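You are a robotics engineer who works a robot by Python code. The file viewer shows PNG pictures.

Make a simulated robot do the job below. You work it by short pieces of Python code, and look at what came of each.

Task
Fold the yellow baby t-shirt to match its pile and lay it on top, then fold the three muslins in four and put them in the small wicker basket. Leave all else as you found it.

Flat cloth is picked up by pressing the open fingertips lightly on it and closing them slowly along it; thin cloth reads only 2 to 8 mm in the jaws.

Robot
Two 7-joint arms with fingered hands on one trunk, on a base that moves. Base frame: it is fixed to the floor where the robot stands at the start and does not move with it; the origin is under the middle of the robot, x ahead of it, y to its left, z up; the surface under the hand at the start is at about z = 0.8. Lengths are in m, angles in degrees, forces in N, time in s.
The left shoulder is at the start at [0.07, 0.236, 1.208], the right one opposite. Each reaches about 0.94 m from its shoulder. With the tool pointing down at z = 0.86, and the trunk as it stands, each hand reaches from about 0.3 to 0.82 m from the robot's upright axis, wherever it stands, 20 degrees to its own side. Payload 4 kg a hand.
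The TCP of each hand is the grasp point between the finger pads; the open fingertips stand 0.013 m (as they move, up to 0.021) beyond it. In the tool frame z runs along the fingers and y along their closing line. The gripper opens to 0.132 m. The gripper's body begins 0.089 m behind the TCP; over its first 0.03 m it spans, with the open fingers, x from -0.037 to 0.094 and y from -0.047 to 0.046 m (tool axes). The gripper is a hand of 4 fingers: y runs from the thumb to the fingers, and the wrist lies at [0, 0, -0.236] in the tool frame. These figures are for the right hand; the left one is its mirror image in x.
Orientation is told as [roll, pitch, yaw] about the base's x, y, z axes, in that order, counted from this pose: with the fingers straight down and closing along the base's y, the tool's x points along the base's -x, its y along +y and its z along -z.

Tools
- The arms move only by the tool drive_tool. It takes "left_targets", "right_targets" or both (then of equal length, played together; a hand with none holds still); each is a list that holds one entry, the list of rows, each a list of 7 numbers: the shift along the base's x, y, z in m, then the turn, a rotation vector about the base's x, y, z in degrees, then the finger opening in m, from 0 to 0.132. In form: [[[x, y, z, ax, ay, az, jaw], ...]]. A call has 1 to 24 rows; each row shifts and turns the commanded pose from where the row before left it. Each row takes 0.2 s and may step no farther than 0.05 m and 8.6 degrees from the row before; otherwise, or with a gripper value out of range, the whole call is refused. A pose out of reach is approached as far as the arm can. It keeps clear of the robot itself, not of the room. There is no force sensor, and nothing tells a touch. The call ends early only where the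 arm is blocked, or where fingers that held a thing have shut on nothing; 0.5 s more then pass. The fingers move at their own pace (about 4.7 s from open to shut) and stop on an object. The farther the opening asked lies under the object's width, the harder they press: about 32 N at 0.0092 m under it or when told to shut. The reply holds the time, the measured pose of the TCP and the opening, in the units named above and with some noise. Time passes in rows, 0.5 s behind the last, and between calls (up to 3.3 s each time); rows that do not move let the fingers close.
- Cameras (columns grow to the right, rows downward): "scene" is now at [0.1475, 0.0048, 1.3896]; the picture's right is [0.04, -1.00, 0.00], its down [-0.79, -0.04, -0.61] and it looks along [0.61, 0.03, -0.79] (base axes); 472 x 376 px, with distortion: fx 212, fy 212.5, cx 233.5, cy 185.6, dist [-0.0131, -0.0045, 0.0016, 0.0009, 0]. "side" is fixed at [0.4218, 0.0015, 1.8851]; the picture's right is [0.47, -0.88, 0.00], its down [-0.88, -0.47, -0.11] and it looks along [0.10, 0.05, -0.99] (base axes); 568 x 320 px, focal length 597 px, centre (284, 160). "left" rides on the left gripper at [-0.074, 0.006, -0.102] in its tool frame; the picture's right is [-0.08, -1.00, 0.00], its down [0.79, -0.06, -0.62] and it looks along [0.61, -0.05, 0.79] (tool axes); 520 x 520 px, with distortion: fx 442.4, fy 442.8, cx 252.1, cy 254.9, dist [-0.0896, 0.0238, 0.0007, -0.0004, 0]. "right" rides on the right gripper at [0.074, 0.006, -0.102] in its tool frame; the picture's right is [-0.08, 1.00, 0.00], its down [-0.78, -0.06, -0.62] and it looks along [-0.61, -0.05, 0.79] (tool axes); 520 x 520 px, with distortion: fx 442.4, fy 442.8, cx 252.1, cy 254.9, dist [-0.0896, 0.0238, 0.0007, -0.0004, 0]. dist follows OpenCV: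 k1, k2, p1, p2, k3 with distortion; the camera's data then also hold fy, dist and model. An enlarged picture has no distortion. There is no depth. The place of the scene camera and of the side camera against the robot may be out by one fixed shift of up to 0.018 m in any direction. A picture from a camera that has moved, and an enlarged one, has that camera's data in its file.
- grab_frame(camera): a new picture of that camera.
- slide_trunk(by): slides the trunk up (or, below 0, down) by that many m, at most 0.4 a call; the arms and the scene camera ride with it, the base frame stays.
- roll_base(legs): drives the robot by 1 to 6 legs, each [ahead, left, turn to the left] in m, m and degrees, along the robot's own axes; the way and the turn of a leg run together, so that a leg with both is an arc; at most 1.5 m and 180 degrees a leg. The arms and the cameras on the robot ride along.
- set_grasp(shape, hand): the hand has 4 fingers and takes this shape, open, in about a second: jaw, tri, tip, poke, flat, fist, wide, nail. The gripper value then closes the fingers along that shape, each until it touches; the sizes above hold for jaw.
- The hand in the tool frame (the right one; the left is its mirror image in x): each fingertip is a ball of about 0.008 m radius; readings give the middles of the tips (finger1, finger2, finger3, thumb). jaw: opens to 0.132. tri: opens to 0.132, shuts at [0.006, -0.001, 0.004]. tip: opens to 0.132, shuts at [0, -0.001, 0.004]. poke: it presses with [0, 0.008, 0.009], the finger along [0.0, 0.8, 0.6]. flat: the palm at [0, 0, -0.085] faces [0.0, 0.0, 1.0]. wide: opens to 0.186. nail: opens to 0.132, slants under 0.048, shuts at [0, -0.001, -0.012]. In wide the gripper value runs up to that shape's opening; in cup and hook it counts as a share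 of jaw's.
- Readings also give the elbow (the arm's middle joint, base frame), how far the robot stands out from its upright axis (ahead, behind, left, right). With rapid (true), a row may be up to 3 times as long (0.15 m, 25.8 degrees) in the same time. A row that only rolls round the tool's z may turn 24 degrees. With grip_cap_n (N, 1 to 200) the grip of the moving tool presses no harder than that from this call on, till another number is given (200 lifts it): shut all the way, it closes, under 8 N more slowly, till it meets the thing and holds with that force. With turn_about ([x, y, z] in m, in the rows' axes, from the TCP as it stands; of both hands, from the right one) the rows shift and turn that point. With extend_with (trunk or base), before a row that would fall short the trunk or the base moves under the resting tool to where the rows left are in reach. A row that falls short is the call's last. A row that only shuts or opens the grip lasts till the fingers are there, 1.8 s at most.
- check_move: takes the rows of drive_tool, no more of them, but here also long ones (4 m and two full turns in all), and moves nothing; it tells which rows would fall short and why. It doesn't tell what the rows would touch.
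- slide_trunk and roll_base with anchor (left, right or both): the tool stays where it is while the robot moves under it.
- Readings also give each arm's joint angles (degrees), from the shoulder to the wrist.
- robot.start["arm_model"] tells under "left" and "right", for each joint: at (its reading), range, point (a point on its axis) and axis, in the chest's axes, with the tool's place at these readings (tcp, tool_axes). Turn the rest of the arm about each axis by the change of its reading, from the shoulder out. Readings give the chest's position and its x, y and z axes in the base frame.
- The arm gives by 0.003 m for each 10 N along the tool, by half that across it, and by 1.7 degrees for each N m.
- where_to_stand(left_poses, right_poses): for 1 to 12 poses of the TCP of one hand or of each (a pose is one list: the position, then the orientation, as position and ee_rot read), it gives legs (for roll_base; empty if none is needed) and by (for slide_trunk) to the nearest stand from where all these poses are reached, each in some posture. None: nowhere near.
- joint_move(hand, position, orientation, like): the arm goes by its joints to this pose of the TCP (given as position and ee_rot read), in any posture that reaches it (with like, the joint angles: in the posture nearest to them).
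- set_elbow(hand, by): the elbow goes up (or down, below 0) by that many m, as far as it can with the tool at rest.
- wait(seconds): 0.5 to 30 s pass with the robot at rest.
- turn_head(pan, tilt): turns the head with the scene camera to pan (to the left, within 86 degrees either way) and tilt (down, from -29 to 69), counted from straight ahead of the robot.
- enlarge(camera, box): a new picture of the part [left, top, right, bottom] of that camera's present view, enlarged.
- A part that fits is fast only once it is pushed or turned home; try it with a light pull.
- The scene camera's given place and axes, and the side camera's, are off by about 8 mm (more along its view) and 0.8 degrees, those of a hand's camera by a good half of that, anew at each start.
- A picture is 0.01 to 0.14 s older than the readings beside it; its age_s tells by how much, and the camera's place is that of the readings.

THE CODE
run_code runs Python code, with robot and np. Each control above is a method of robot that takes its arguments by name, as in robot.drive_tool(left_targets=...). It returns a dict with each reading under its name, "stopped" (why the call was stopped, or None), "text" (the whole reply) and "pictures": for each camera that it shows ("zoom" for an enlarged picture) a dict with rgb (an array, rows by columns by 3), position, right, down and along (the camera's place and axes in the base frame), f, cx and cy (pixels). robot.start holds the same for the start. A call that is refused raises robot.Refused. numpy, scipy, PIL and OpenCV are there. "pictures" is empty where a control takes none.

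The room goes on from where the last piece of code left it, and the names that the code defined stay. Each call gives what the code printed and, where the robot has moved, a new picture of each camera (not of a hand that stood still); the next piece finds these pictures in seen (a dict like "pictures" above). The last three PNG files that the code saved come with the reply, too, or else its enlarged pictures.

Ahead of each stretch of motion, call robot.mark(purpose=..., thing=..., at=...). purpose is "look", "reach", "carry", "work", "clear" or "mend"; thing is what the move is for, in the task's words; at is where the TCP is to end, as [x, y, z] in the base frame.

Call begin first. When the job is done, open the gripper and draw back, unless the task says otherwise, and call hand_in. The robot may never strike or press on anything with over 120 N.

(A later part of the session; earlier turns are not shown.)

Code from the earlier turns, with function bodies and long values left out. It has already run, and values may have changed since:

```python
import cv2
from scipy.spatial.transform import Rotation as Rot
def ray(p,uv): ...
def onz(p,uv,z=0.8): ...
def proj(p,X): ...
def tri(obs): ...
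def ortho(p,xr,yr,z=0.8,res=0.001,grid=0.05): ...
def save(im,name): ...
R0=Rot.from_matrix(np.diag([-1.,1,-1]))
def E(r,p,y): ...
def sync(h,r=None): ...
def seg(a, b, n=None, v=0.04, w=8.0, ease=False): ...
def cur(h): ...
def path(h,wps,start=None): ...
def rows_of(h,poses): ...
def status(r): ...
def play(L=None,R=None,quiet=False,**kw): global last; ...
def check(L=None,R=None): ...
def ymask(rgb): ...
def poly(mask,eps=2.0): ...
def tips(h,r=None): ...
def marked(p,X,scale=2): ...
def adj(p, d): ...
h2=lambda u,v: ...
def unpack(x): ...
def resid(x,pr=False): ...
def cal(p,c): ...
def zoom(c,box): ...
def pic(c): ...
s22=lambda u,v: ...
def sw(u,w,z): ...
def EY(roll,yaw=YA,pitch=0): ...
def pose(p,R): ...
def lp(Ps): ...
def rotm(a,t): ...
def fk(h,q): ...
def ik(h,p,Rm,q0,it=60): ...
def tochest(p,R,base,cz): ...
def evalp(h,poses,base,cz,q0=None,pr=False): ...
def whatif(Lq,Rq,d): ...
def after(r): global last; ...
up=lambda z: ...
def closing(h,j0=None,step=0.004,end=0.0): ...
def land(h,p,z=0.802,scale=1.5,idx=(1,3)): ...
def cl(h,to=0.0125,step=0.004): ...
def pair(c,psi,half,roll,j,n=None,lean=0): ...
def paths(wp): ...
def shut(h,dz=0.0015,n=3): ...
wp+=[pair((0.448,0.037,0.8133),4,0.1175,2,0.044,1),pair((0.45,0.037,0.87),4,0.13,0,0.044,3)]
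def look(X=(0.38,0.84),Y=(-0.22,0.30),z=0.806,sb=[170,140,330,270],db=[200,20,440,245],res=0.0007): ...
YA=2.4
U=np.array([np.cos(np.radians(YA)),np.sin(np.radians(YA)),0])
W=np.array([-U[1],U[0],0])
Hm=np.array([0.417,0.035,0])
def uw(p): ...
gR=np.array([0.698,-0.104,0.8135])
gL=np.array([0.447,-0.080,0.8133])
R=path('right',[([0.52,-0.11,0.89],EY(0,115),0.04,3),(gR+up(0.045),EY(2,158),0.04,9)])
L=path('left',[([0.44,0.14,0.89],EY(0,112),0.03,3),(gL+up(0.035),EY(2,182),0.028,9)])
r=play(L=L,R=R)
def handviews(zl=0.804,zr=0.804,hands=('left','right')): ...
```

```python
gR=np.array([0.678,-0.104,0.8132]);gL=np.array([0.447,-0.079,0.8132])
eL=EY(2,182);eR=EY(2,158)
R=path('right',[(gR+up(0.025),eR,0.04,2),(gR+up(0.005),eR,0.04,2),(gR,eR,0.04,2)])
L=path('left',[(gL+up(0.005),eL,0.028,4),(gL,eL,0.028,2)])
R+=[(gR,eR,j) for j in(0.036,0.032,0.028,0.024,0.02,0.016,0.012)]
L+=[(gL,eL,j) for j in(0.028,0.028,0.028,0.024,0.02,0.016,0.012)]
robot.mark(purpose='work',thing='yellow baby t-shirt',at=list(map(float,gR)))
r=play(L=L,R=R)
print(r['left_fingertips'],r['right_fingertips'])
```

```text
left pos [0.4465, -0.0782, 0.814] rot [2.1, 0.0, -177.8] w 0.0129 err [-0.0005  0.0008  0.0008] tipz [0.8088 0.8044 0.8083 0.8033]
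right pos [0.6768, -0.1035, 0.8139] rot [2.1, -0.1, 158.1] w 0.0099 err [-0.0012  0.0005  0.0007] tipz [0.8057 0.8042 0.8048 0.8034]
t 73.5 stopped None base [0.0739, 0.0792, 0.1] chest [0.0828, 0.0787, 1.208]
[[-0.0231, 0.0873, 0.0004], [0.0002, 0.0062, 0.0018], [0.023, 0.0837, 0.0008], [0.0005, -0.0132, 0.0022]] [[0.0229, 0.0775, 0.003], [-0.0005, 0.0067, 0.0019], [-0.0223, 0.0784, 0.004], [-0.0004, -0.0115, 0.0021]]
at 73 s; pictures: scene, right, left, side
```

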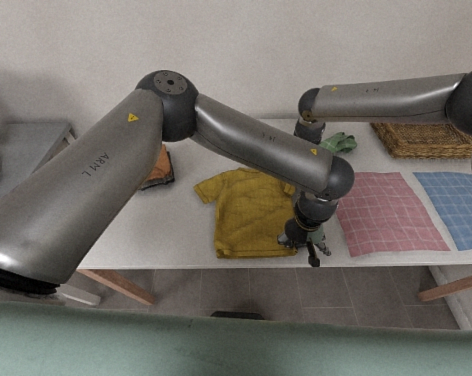

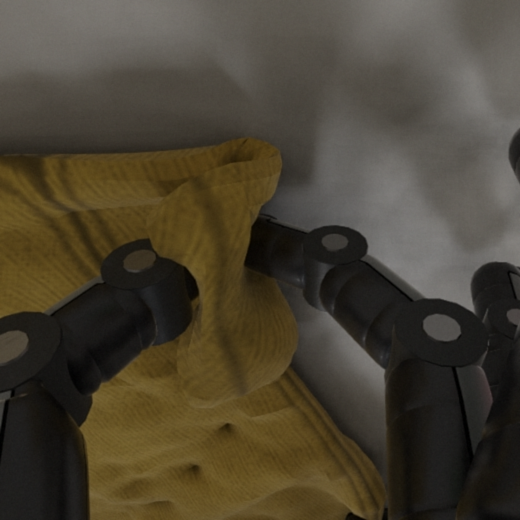

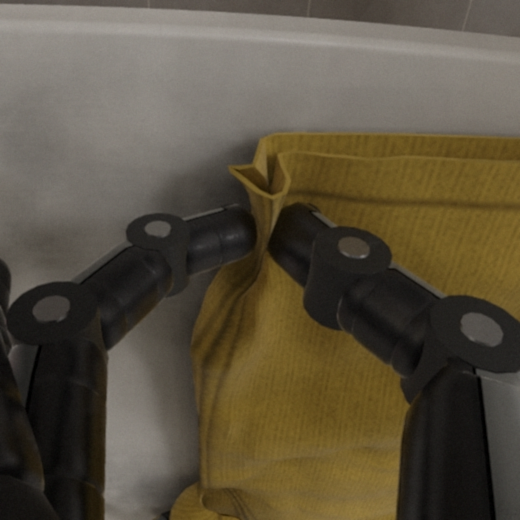

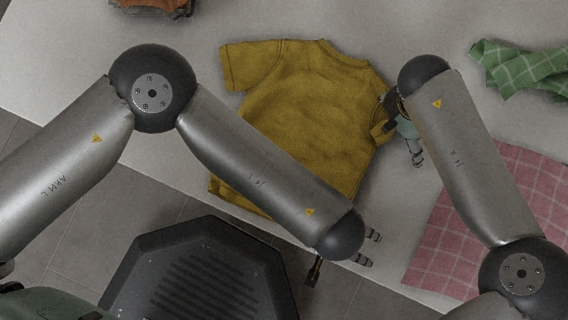

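```python
def arc(p0,p1,hgt,R0_,R1_,n,j=0.0):
    out=[];rv=(R1_*R0_.inv()).as_rotvec()
    for i in range(1,n+1):
        t=i/n;s=(1-np.cos(np.pi*t))/2
        out.append((p0+(p1-p0)*s+up(hgt*np.sin(np.pi*t)),Rot.from_rotvec(rv*t)*R0_,j))
    return out
fL=sw(0.026,-0.040,0.830);fR=sw(0.255,-0.003,0.832)
eL1=EY(25,182);eR1=EY(18,205)
L=shut('left',n=2)+arc(gL+up(0.002),fL,0.026,eL,eL1,10)
R=shut('right',n=2)+arc(gR+up(0.002),fR,0.058,eR,eR1,10)
r=check(L=L,R=R)
if 'every row' in r['text']:
    robot.mark(purpose='work',thing='yellow baby t-shirt',at=list(map(float,fR)))
    r=play(L=L,R=R)
    a,b=look()
```

```text
every row is in reach
left fingertips at the last pose, as now bent (base frame): [[0.425, -0.083, 0.868], [0.445, -0.008, 0.831], [0.47, -0.077, 0.865], [0.444, 0.009, 0.823]]
right fingertips at the last pose, as now bent (base frame): [[0.724, -0.015, 0.853], [0.674, 0.038, 0.833], [0.682, -0.035, 0.853], [0.667, 0.053, 0.827]]
left pos [0.4438, -0.0028, 0.8303] rot [24.8, -0.4, -177.6] w 0.0075 err [-0.0009  0.0011  0.0003] tipz [0.8558 0.8226 0.85   0.8143]
right pos [0.6717, 0.0435, 0.8323] rot [18.1, -0.2, -155.1] w 0.0075 err [-0.0002  0.0008  0.0003] tipz [0.8454 0.8242 0.8455 0.8195]
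t 77.1 stopped None base [0.0739, 0.0792, 0.1] chest [0.0833, 0.0809, 1.2073]
at 78 s; pictures: scene, right, left, side, a.png, b.png
```

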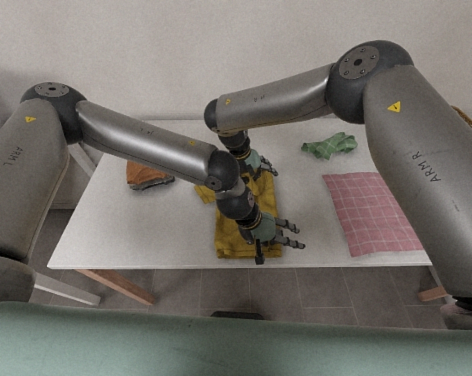

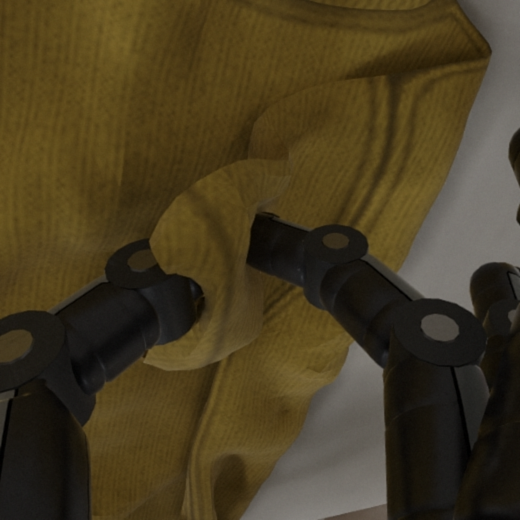

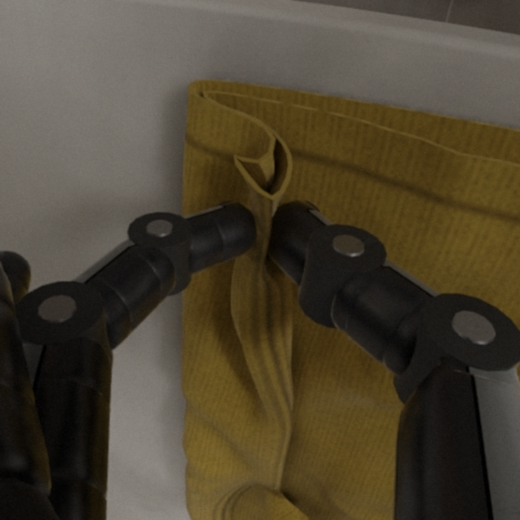

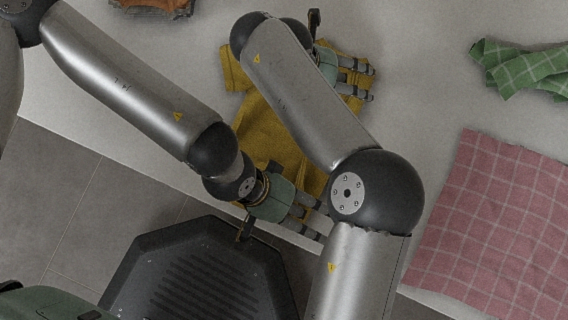

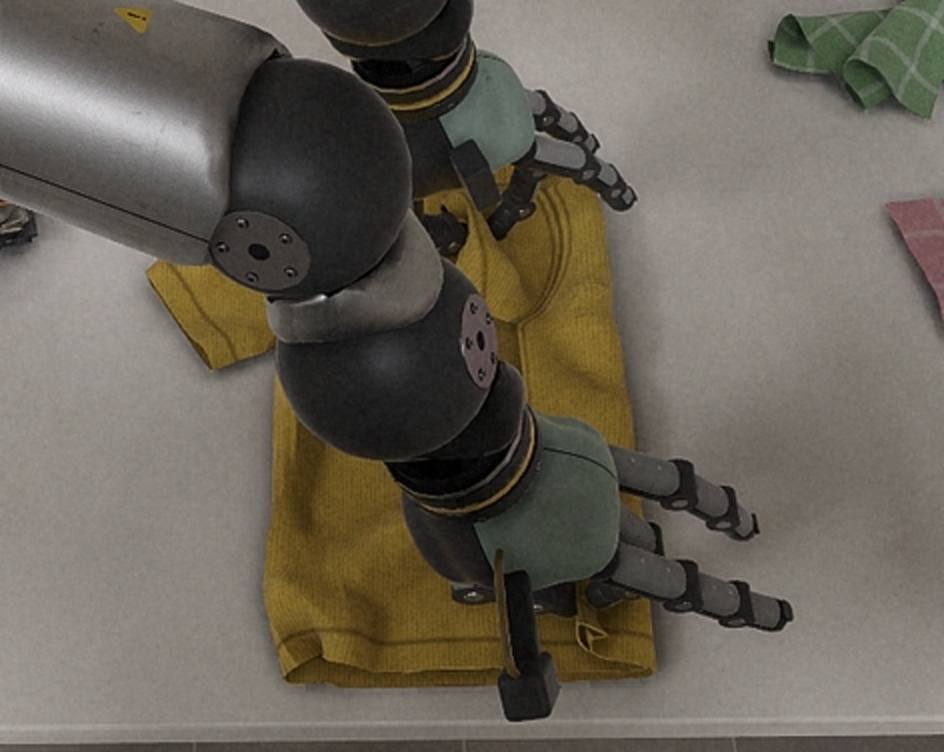

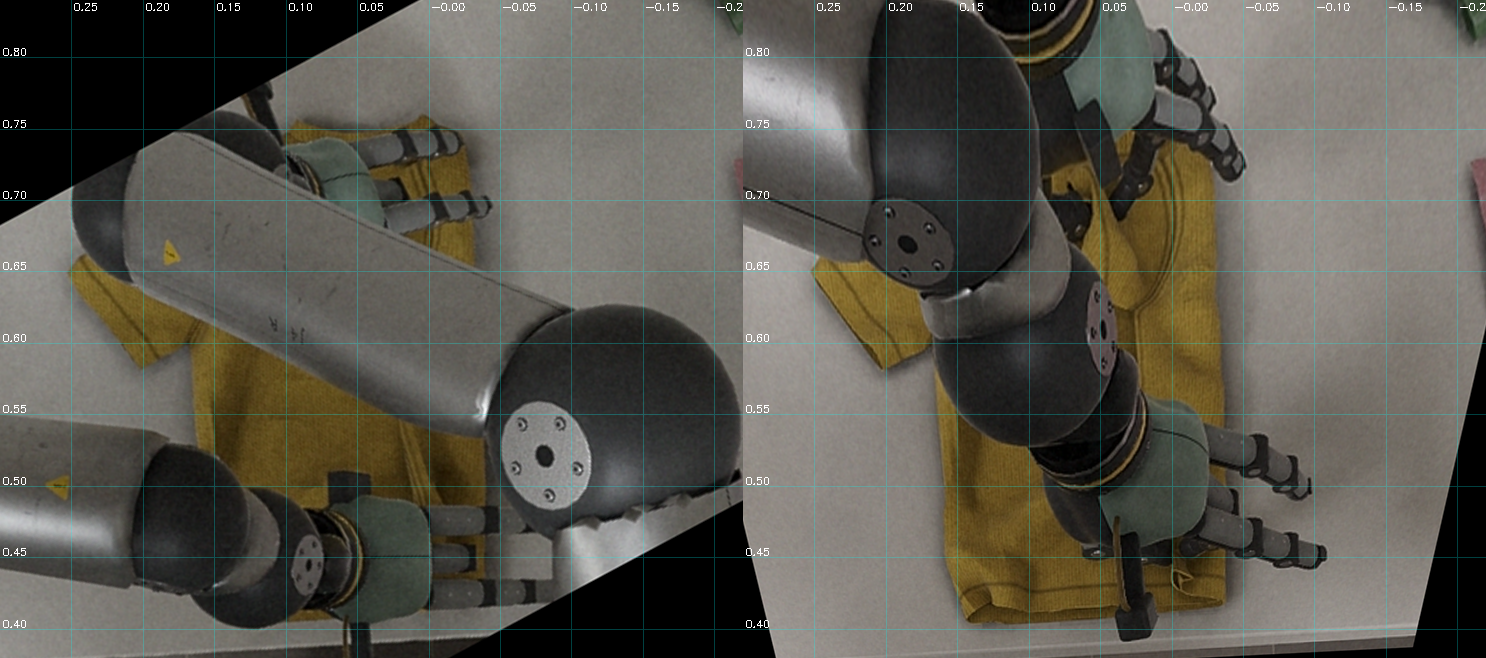

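```python
dR=Rot.from_euler('z',205,degrees=True).apply([0,-1,0])
L=path('left',[(sw(0.026,-0.035,0.828),EY(22,182),0,1),(sw(0.026,-0.018,0.827),EY(4,182),0.03,5),(sw(0.026,0.012,0.825),EY(0,182),0.03,3),(sw(0.04,0.03,0.89),EY(0,166),0.03,3)])
p=sw(0.254,0.005,0.830)
R=path('right',[(p,EY(16,205),0,1),(p+0.018*dR,EY(4,205),0.04,5),(p+0.052*dR+up(-0.002),EY(0,205),0.04,3),(p+0.06*dR+up(0.065),EY(0,189),0.04,3)])
r=check(L=L,R=R)
if 'every row' in r['text']:
    robot.mark(purpose='clear',thing='yellow baby t-shirt',at=list(map(float,R[-1][0])))
    r=play(L=L,R=R)
```

```text
every row is in reach
left fingertips at the last pose, as now bent (base frame): [[0.413, -0.008, 0.889], [0.454, 0.063, 0.888], [0.46, -0.012, 0.887], [0.459, 0.08, 0.888]]
right fingertips at the last pose, as now bent (base frame): [[0.68, 0.033, 0.891], [0.646, 0.1, 0.892], [0.634, 0.025, 0.892], [0.643, 0.117, 0.893]]
left pos [0.456, 0.0689, 0.8908] rot [-0.1, -0.2, 166.4] w 0.0309 err [0.0003 0.0023 0.0008] tipz [0.8951 0.8781 0.8942 0.8796]
right pos [0.6446, 0.1067, 0.8956] rot [-0.2, 0.0, -170.9] w 0.0388 err [-0.0006  0.0017  0.0006] tipz [0.8987 0.8823 0.8981 0.8838]
t 86.6 stopped None base [0.0739, 0.0792, 0.1] chest [0.0833, 0.0807, 1.2075]
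at 87 s; pictures: scene, right, left, side
```

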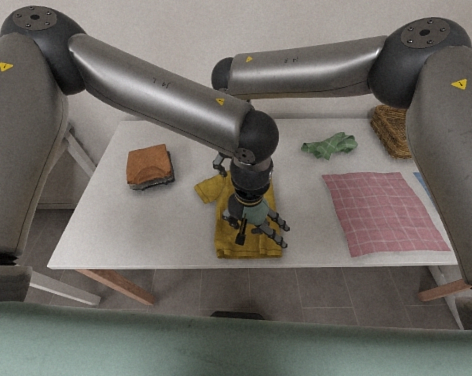

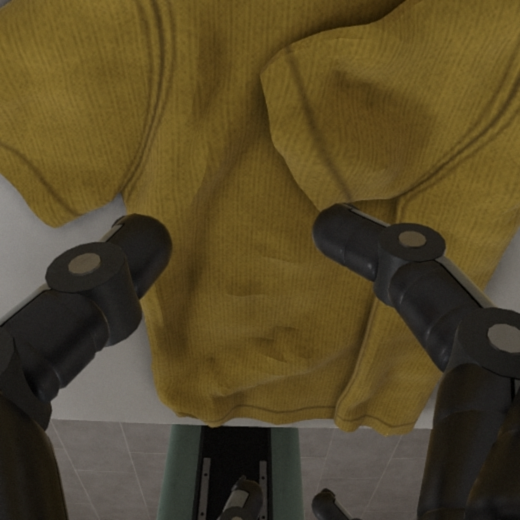

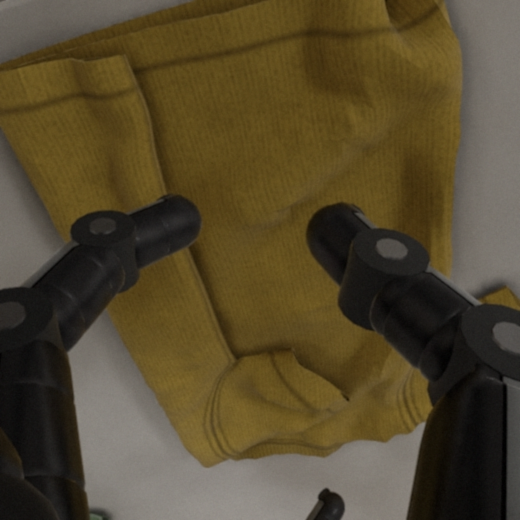

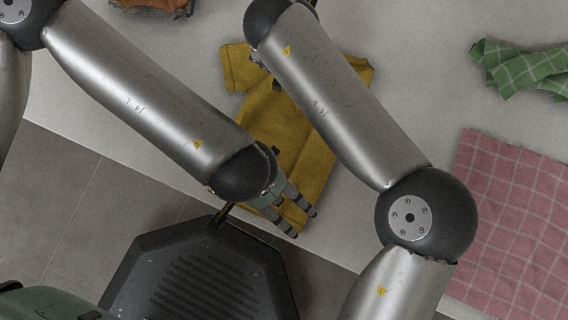

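```python
cn=np.array([-0.6,0.8,0]);ct=np.array([0.8,0.6,0])
gL=np.array([0.650,0.253,0.8132])-0.024*ct-0.016*cn;gR=np.array([0.438,0.147,0.8132])
L=path('left',[([0.47,0.21,0.91],EY(0,125),0.03,5),([0.55,0.23,0.91],EY(0,85),0.03,5),(gL+up(0.075),EY(0,45),0.032,5),(gL+up(0.04),EY(2,37),0.032,3)])
R=path('right',[([0.62,0.0,0.90],EY(0,149),0.03,5),([0.52,-0.01,0.90],EY(0,109),0.03,5),([0.45,0.03,0.90],EY(0,69),0.03,5),([0.44,0.11,0.885],EY(0,29),0.03,5),(gR+up(0.035),EY(2,2),0.03,4)])
r=check(L=L,R=R)
if 'every row' in r['text']:
    robot.mark(purpose='reach',thing='yellow baby t-shirt',at=list(map(float,gL)))
    r=play(L=L,R=R)
    a,b=look();S=handviews(0.804,0.804)
```

```text
every row is in reach
left fingertips at the last pose, as now bent (base frame): [[0.597, 0.323, 0.869], [0.627, 0.246, 0.849], [0.561, 0.295, 0.869], [0.656, 0.208, 0.849]]
right fingertips at the last pose, as now bent (base frame): [[0.411, 0.248, 0.863], [0.437, 0.176, 0.845], [0.457, 0.25, 0.863], [0.439, 0.119, 0.844]]
left pos [0.6406, 0.2288, 0.8538] rot [2.0, -0.1, 37.5] w 0.0326 err [0.0002 0.003  0.0006] tipz [0.8619 0.8423 0.861  0.8414]
right pos [0.4383, 0.148, 0.849] rot [1.8, 0.0, 1.9] w 0.0303 err [0.0003 0.001  0.0008] tipz [0.8563 0.8364 0.8541 0.837 ]
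t 92.5 stopped None base [0.0739, 0.0793, 0.1] chest [0.0832, 0.0813, 1.2078]
at 93 s; pictures: scene, right, left, side, a.png, b.png, c.png
```

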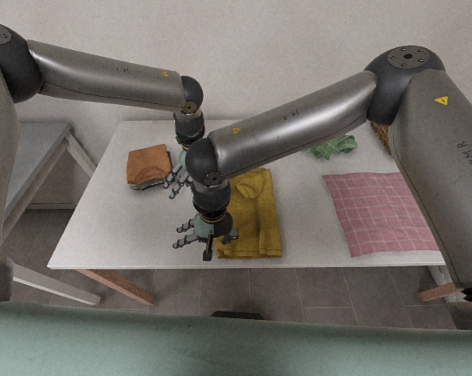

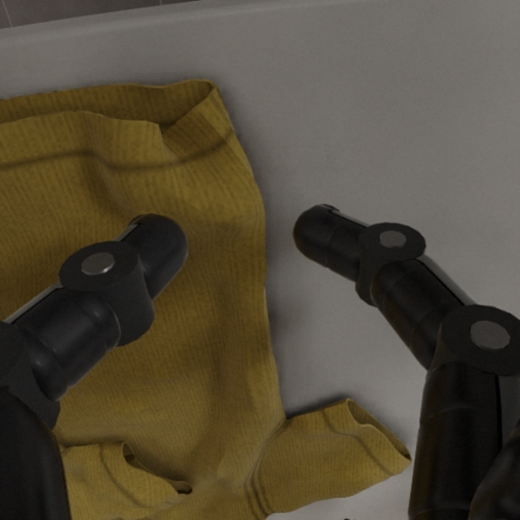

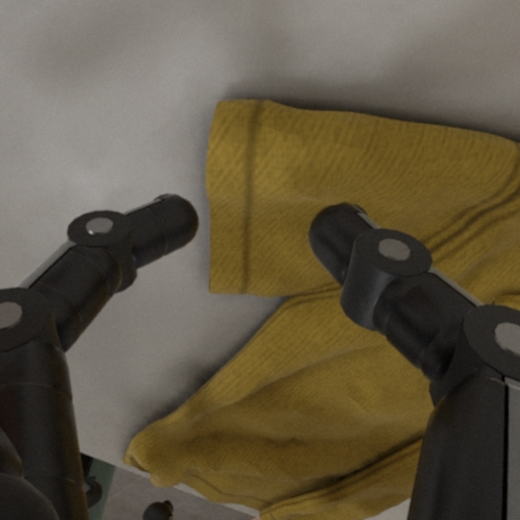

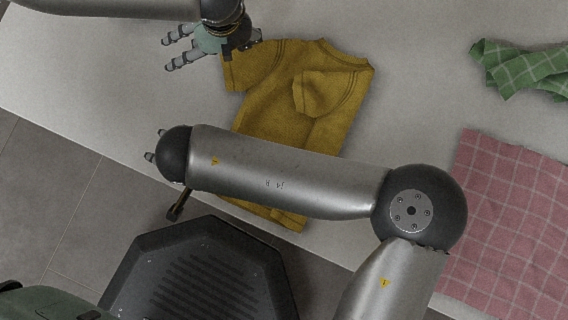

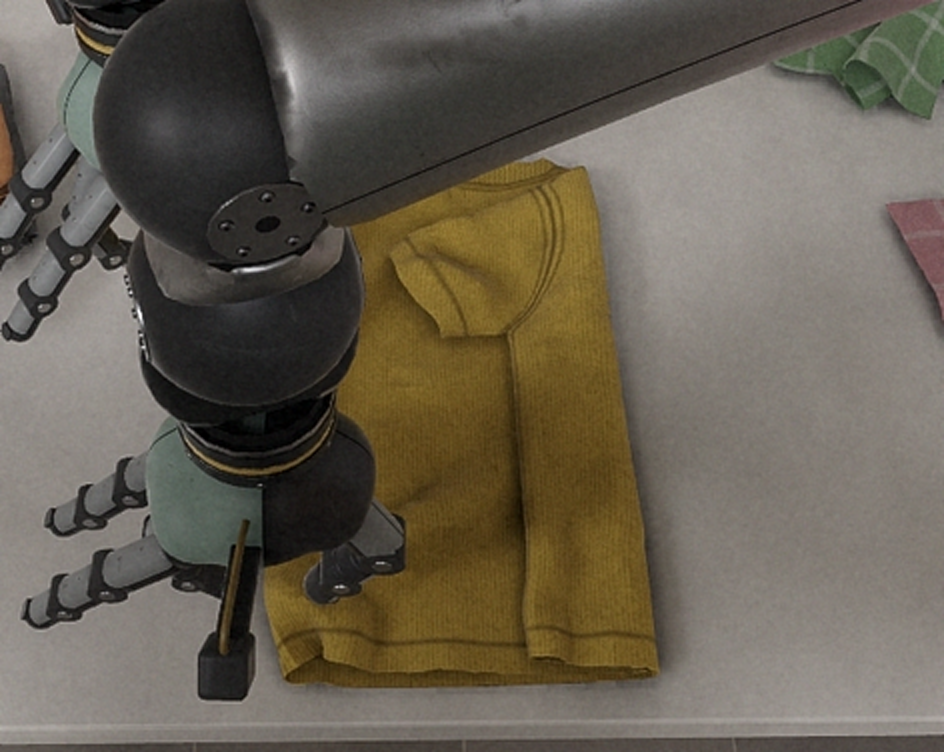

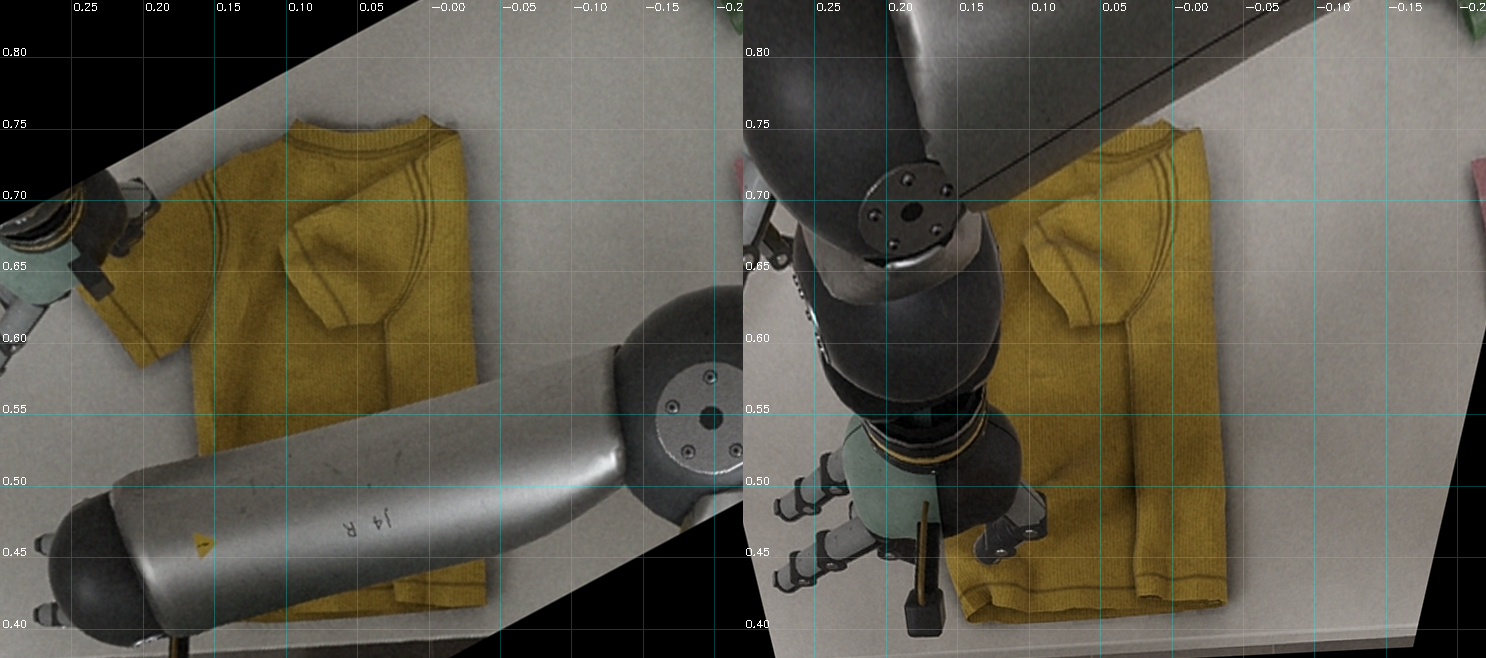

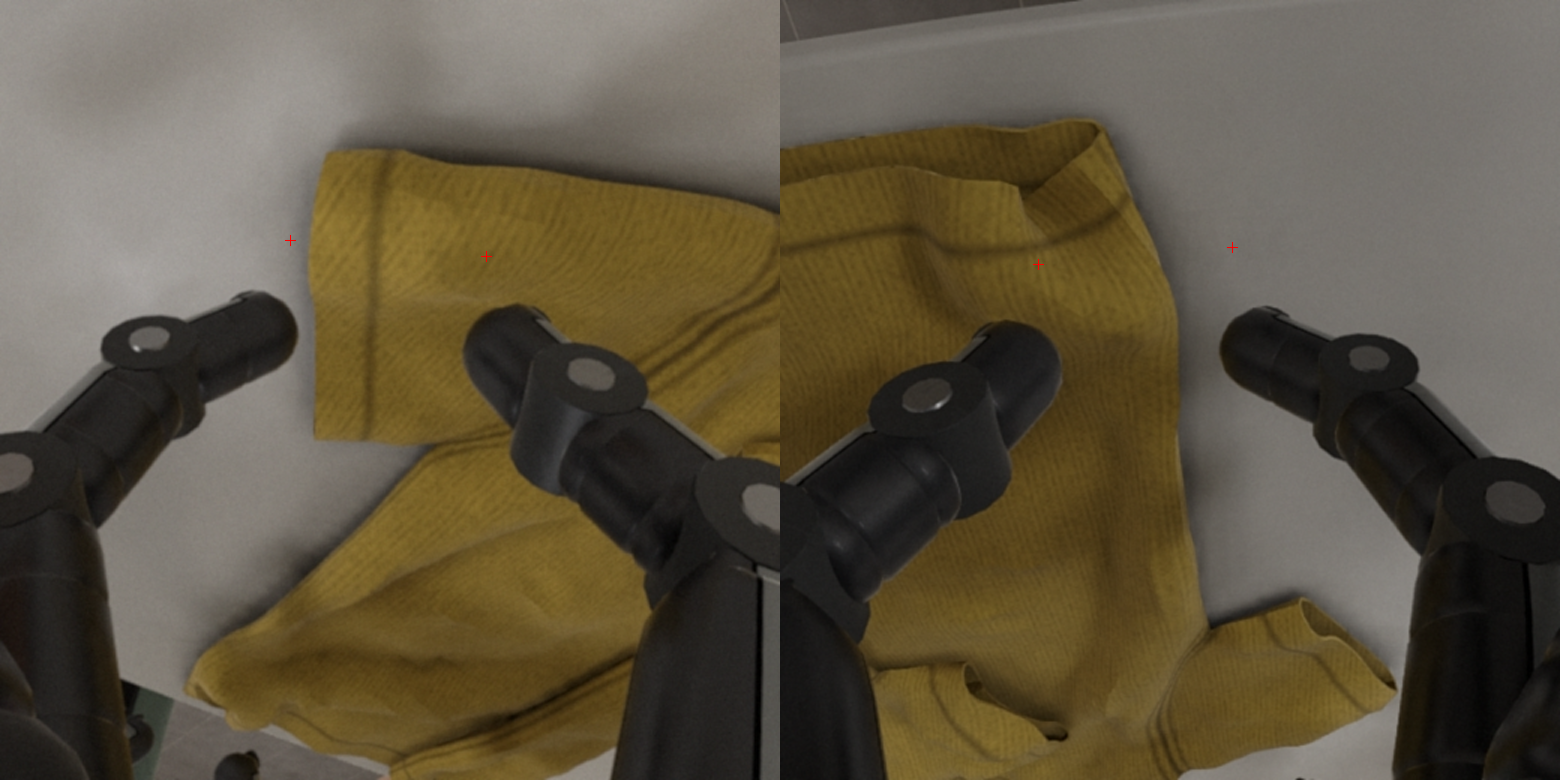

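```python
gL=gL+0.001*cn;gR=np.array([0.440,0.140,0.8132])
eL=EY(2,37);eR=EY(2,2)
L=path('left',[(gL+up(0.005),eL,0.032,3),(gL,eL,0.032,2)])+[(gL,eL,j) for j in(0.028,0.024,0.02,0.016,0.012)]
R=path('right',[(gR+up(0.005),eR,0.03,3),(gR,eR,0.03,2)])+[(gR,eR,j) for j in(0.027,0.024,0.02,0.016,0.012)]
robot.mark(purpose='work',thing='yellow baby t-shirt',at=list(map(float,gL)))
r=play(L=L,R=R)
print(r['left_fingertips'],r['right_fingertips'])
```

```text
left pos [0.6399, 0.2296, 0.8135] rot [1.9, -0.1, 37.5] w 0.0088 err [0.0001 0.003  0.0003] tipz [0.8132 0.8018 0.8121 0.8027]
right pos [0.44, 0.141, 0.814] rot [1.8, 0.0, 1.9] w 0.0105 err [0.     0.001  0.0008] tipz [0.8074 0.8048 0.8069 0.8031]
t 95.9 stopped None base [0.0739, 0.0792, 0.1] chest [0.083, 0.081, 1.2083]
[[-0.0227, 0.0933, -0.0046], [0.0, 0.0065, 0.0039], [0.0226, 0.0923, -0.0036], [0.0002, -0.0126, 0.0024]] [[0.0221, 0.0845, 0.0013], [0.0003, 0.0064, 0.0014], [-0.0226, 0.0808, 0.0016], [-0.0001, -0.0134, 0.0025]]
at 96 s; pictures: scene, right, left, side
```

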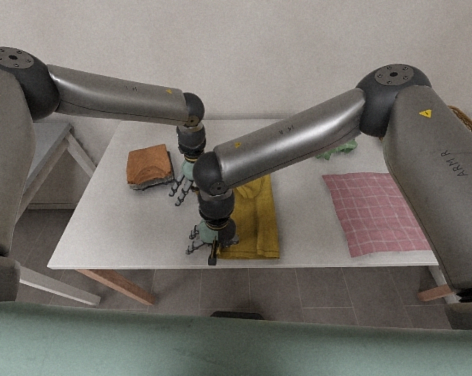

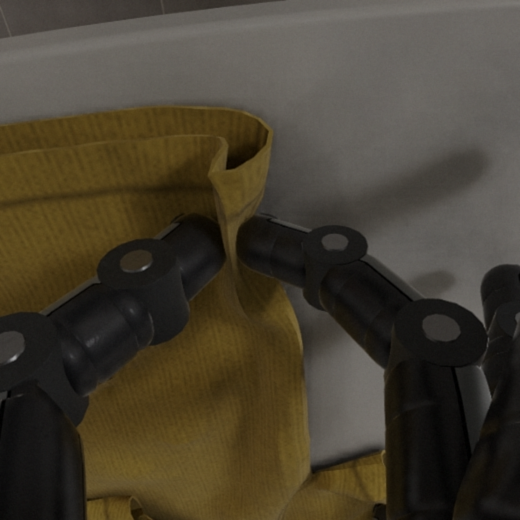

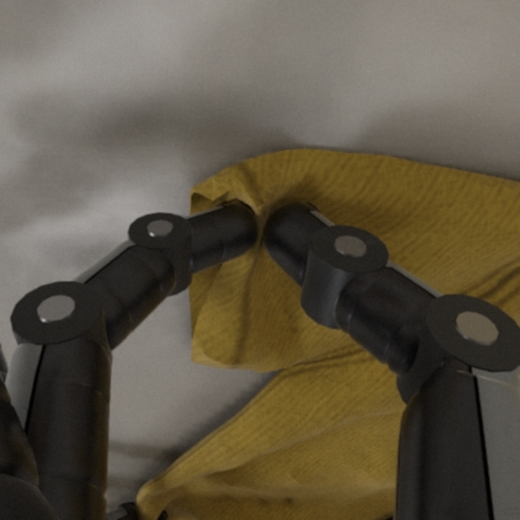

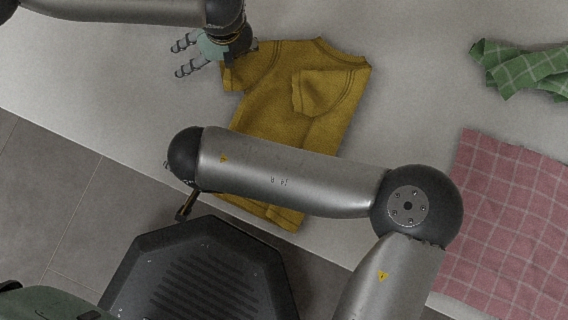

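```python
fL=np.array([0.652,0.016,0.837]);fR=np.array([0.442,0.083,0.829])
eL1=EY(15,-25);eR1=EY(18,2)
L=shut('left',n=2)+arc(gL+up(0.002),fL,0.075,eL,eL1,12)
R=shut('right',n=2)+arc(gR+up(0.002),fR,0.022,eR,eR1,12)
r=check(L=L,R=R)
if 'every row' in r['text']:
    robot.mark(purpose='work',thing='yellow baby t-shirt',at=list(map(float,fL)))
    r=play(L=L,R=R)
    a,b=look()
```

```text
every row is in reach
left fingertips at the last pose, as now bent (base frame): [[0.71, 0.089, 0.865], [0.655, 0.024, 0.836], [0.668, 0.108, 0.865], [0.648, 0.008, 0.832]]
right fingertips at the last pose, as now bent (base frame): [[0.416, 0.164, 0.855], [0.442, 0.09, 0.829], [0.462, 0.163, 0.852], [0.442, 0.072, 0.823]]
left pos [0.6524, 0.0184, 0.8376] rot [15.0, -0.2, -24.7] w 0.0058 err [0.0004 0.0024 0.0006] tipz [0.8493 0.8268 0.8521 0.8246]
right pos [0.4417, 0.0841, 0.8299] rot [17.9, -0.2, 2.0] w 0.0092 err [-0.0003  0.0011  0.0009] tipz [0.8427 0.8216 0.8433 0.8169]
t 100.0 stopped None base [0.0739, 0.0792, 0.1] chest [0.0829, 0.0788, 1.2077]
at 100 s; pictures: scene, right, left, side, a.png, b.png
```

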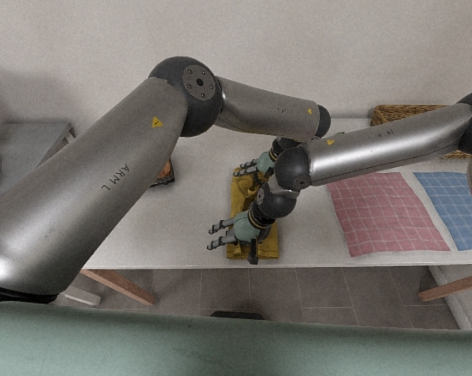

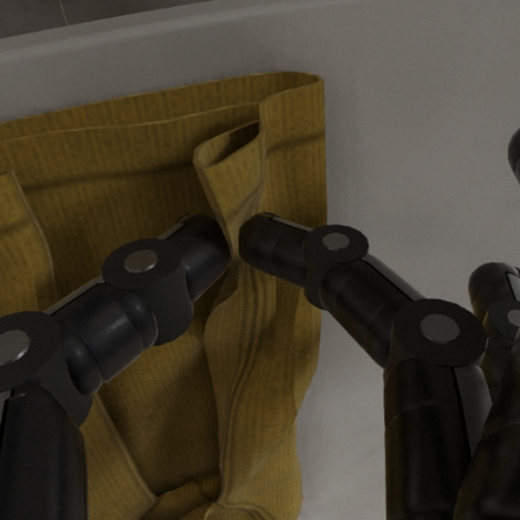

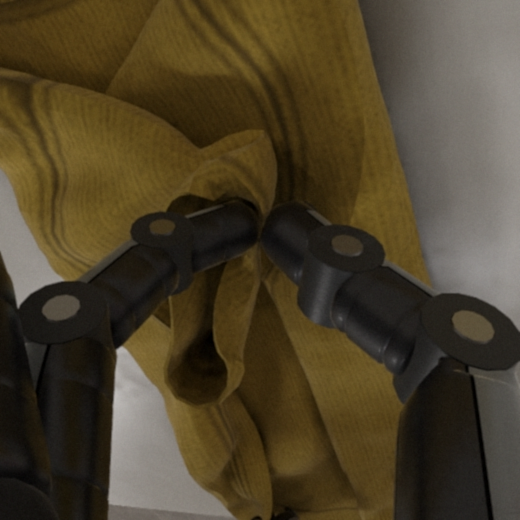

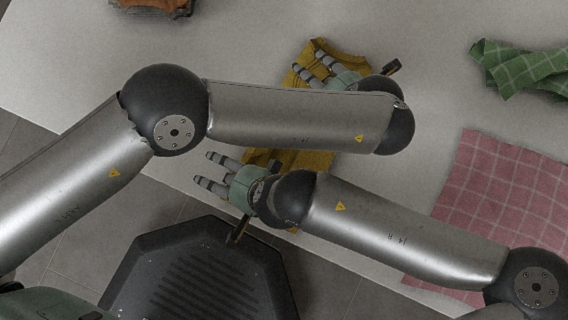

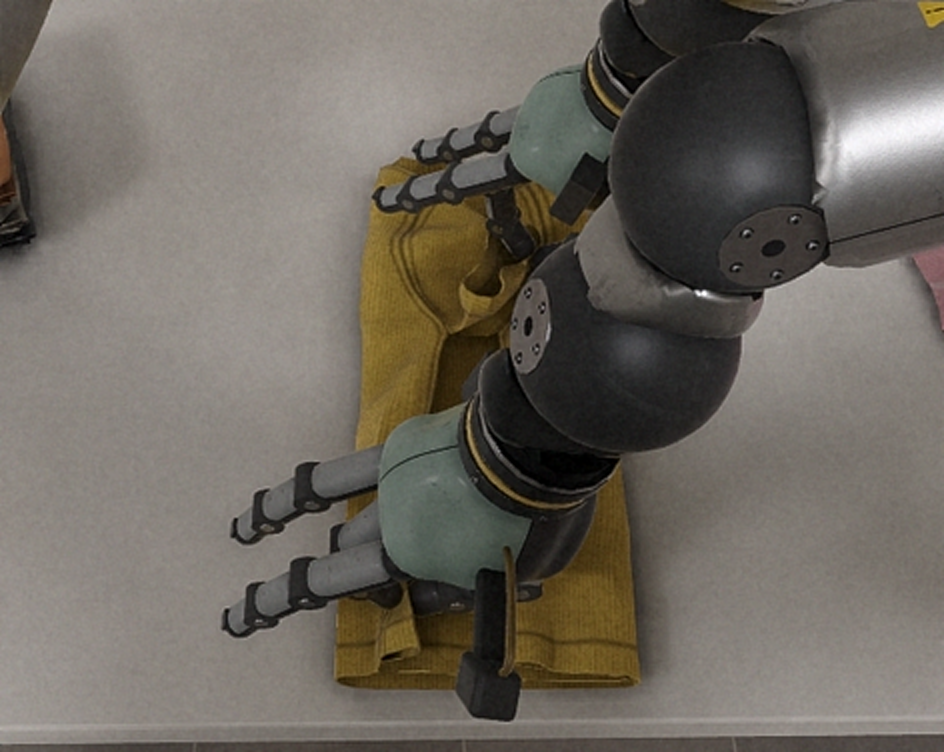

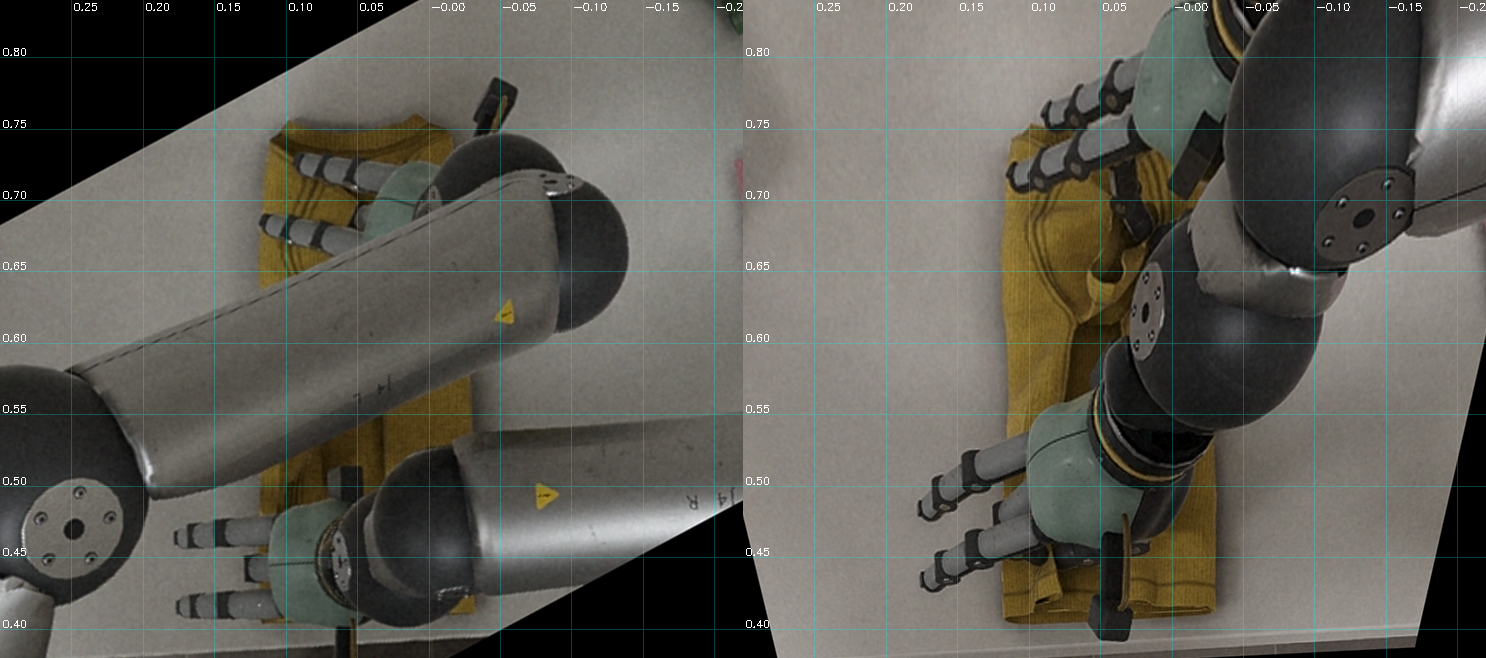

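```python
dL=Rot.from_euler('z',-25,degrees=True).apply([0,-1,0])
p=np.array([0.654,0.027,0.834])
L=path('left',[(p,EY(13,-25),0,1),(p+0.012*dL,EY(4,-25),0.034,5),(p+0.036*dL+up(-0.001),EY(0,-25),0.034,3),(p+0.04*dL+up(0.07),EY(0,-5),0.034,3),([0.70,0.10,0.92],EY(0,42),0.04,6)])
R=path('right',[([0.442,0.081,0.828],EY(16,2),0,1),([0.442,0.064,0.827],EY(4,2),0.03,5),([0.442,0.036,0.825],EY(0,2),0.03,3),([0.46,0.01,0.89],EY(0,20),0.03,3),([0.60,-0.10,0.92],EY(0,60),0.04,6)])
r=check(L=L,R=R)
if 'every row' in r['text']:
    robot.mark(purpose='clear',thing='yellow baby t-shirt',at=list(map(float,L[-1][0])))
    r=play(L=L,R=R)
    a,b=look(X=(0.38,0.80),Y=(-0.1,0.2),res=0.0005,sb=[200,150,310,265],db=[220,20,400,245])
```

```text
every row is in reach
left fingertips at the last pose, as now bent (base frame): [[0.661, 0.179, 0.919], [0.696, 0.106, 0.917], [0.625, 0.151, 0.921], [0.708, 0.094, 0.919]]
right fingertips at the last pose, as now bent (base frame): [[0.521, -0.08, 0.917], [0.594, -0.095, 0.917], [0.544, -0.04, 0.917], [0.609, -0.104, 0.918]]
left pos [0.7009, 0.1019, 0.9214] rot [0.1, -0.3, 42.4] w 0.0405 err [0.0009 0.0019 0.0014] tipz [0.926  0.9081 0.9267 0.9112]
right pos [0.5995, -0.0989, 0.9207] rot [-0.1, 0.1, 59.8] w 0.0388 err [-0.0005  0.0011  0.0007] tipz [0.9246 0.9074 0.9244 0.9088]
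t 104.4 stopped None base [0.0739, 0.0792, 0.1] chest [0.0832, 0.0789, 1.208]
at 104 s; pictures: scene, right, left, side, a.png, b.png
```

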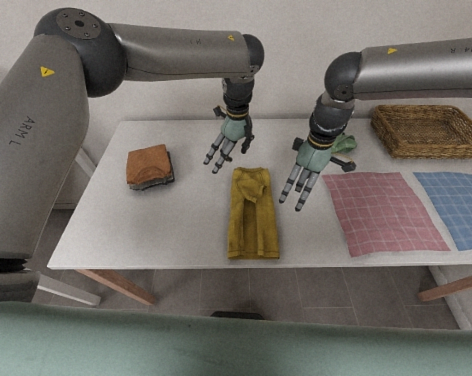

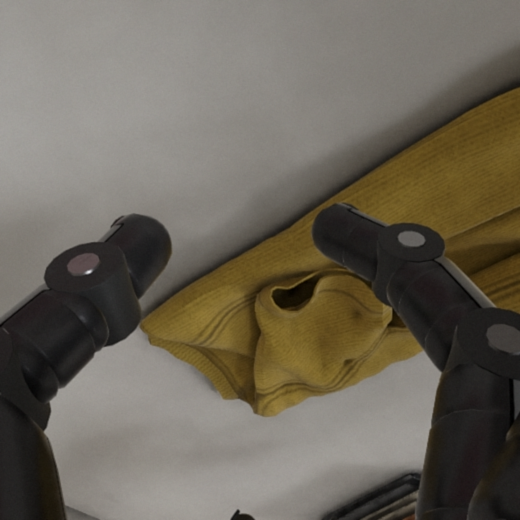

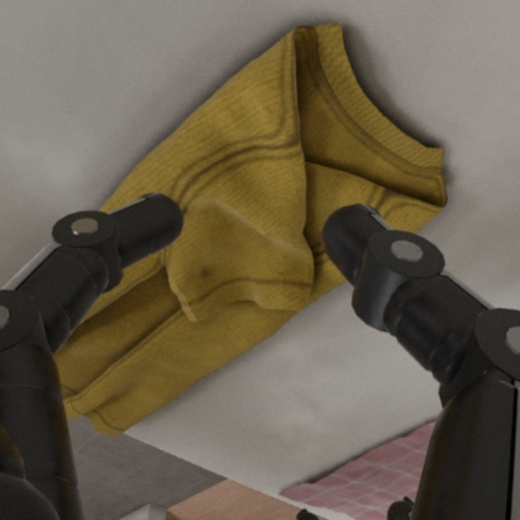

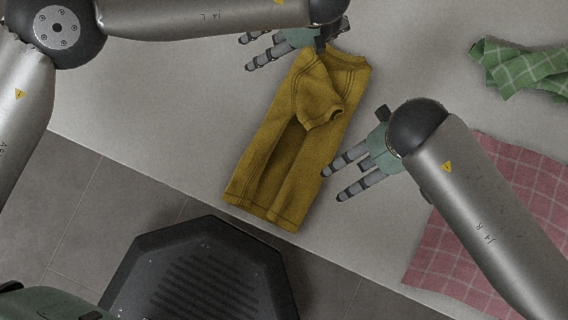

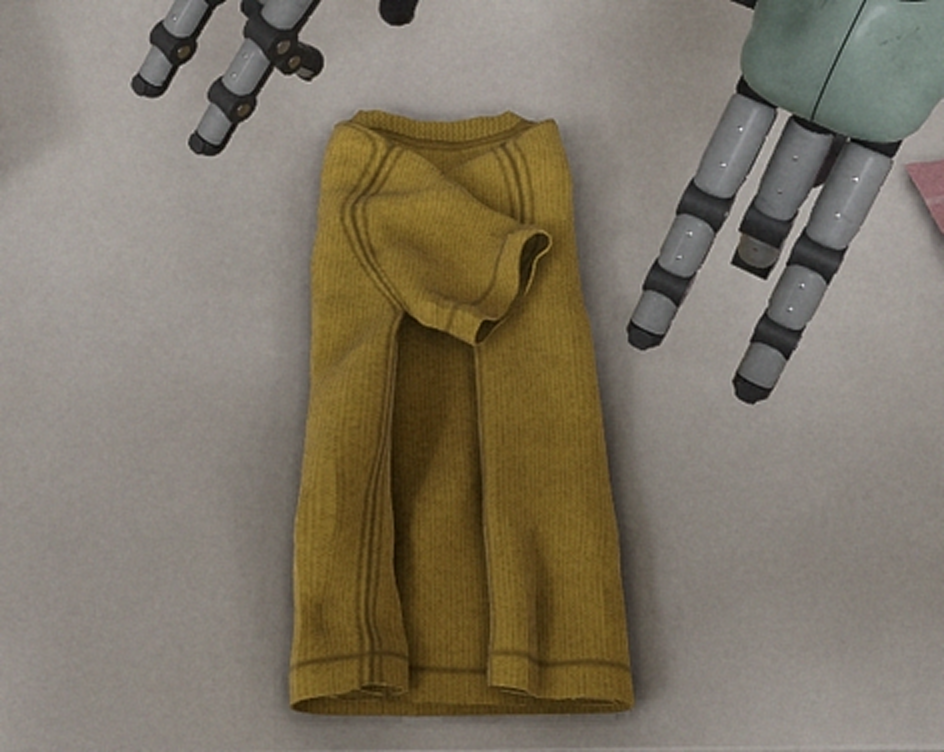

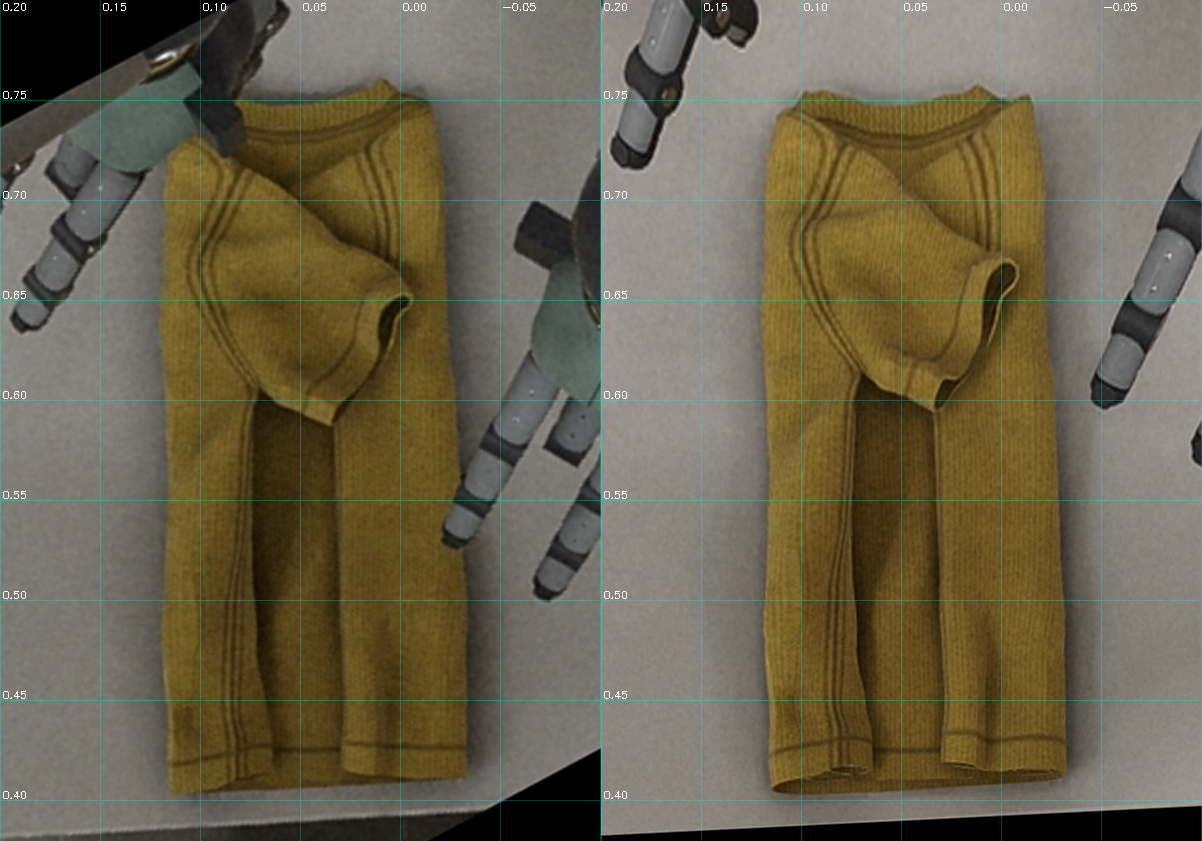

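```python
c0=np.array([0.423,0.041,0.8127])
wl,wr=pair(c0+up(0.04),2.4,0.049,-1,0.034,4,lean=13)
print(wl[1].as_euler('xyz',degrees=True),(wl[1]*R0).apply([0,0,1]))
m=pair(c0+[0.03,0,0.085],2.4,0.07,-1,0.034,8,lean=11)
L,R=paths([m,(wl,wr)])
chk=[pair(c0,2.4,0.049,-1,0.034,lean=13),pair((0.57,0.045,0.97),2.0,0.049,3,0,lean=13),pair((0.73,0.05,0.845),2,0.049,10,0,lean=13),pair((0.76,0.05,0.845),2,0.049,0,0,lean=13)]
r=check(L=L+[w[0][:3] for w in chk],R=R+[w[1][:3] for w in chk])
```

```text
[-1.0263 12.998  92.1691] [ 0.0264 -0.224  -0.9742]
every row is in reach
left fingertips at the last pose, as now bent (base frame): [[0.655, 0.122, 0.853], [0.731, 0.099, 0.841], [0.657, 0.078, 0.864], [0.789, 0.102, 0.843]]
right fingertips at the last pose, as now bent (base frame): [[0.659, -0.026, 0.852], [0.733, 0.002, 0.84], [0.658, 0.018, 0.862], [0.79, 0.004, 0.842]]
at 104 s; pictures: scene, side
```

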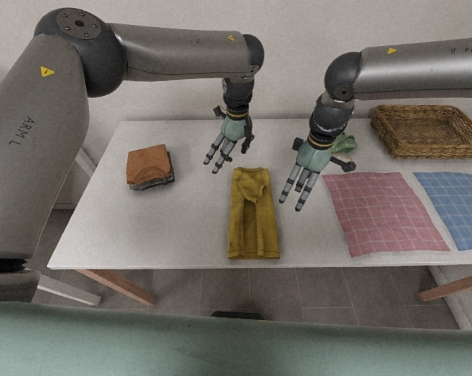

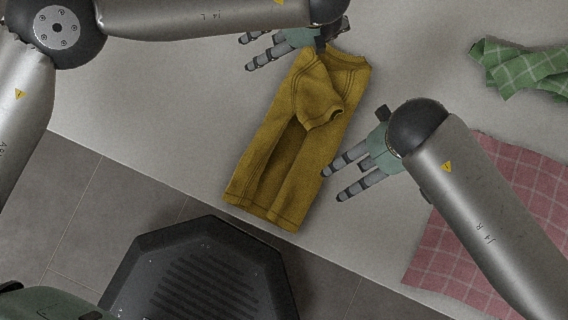

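```python
robot.mark(purpose='reach',thing='yellow baby t-shirt',at=list(map(float,wl[0]-up(0.04))))
r=play(L=L,R=R)
S=handviews(0.803,0.803)
```

```text
left pos [0.4216, 0.0929, 0.8533] rot [-0.8, 12.7, 92.6] w 0.034 err [0.0007 0.0029 0.0006] tipz [0.8509 0.8401 0.8606 0.8422]
right pos [0.4248, -0.0064, 0.8527] rot [-1.0, -13.1, 92.8] w 0.0343 err [-0.0003  0.0016  0.    ] tipz [0.8515 0.8401 0.8582 0.8422]
t 107.8 stopped None base [0.0739, 0.0792, 0.1] chest [0.0824, 0.0797, 1.2081]
at 108 s; pictures: scene, right, left, side, c.png
```

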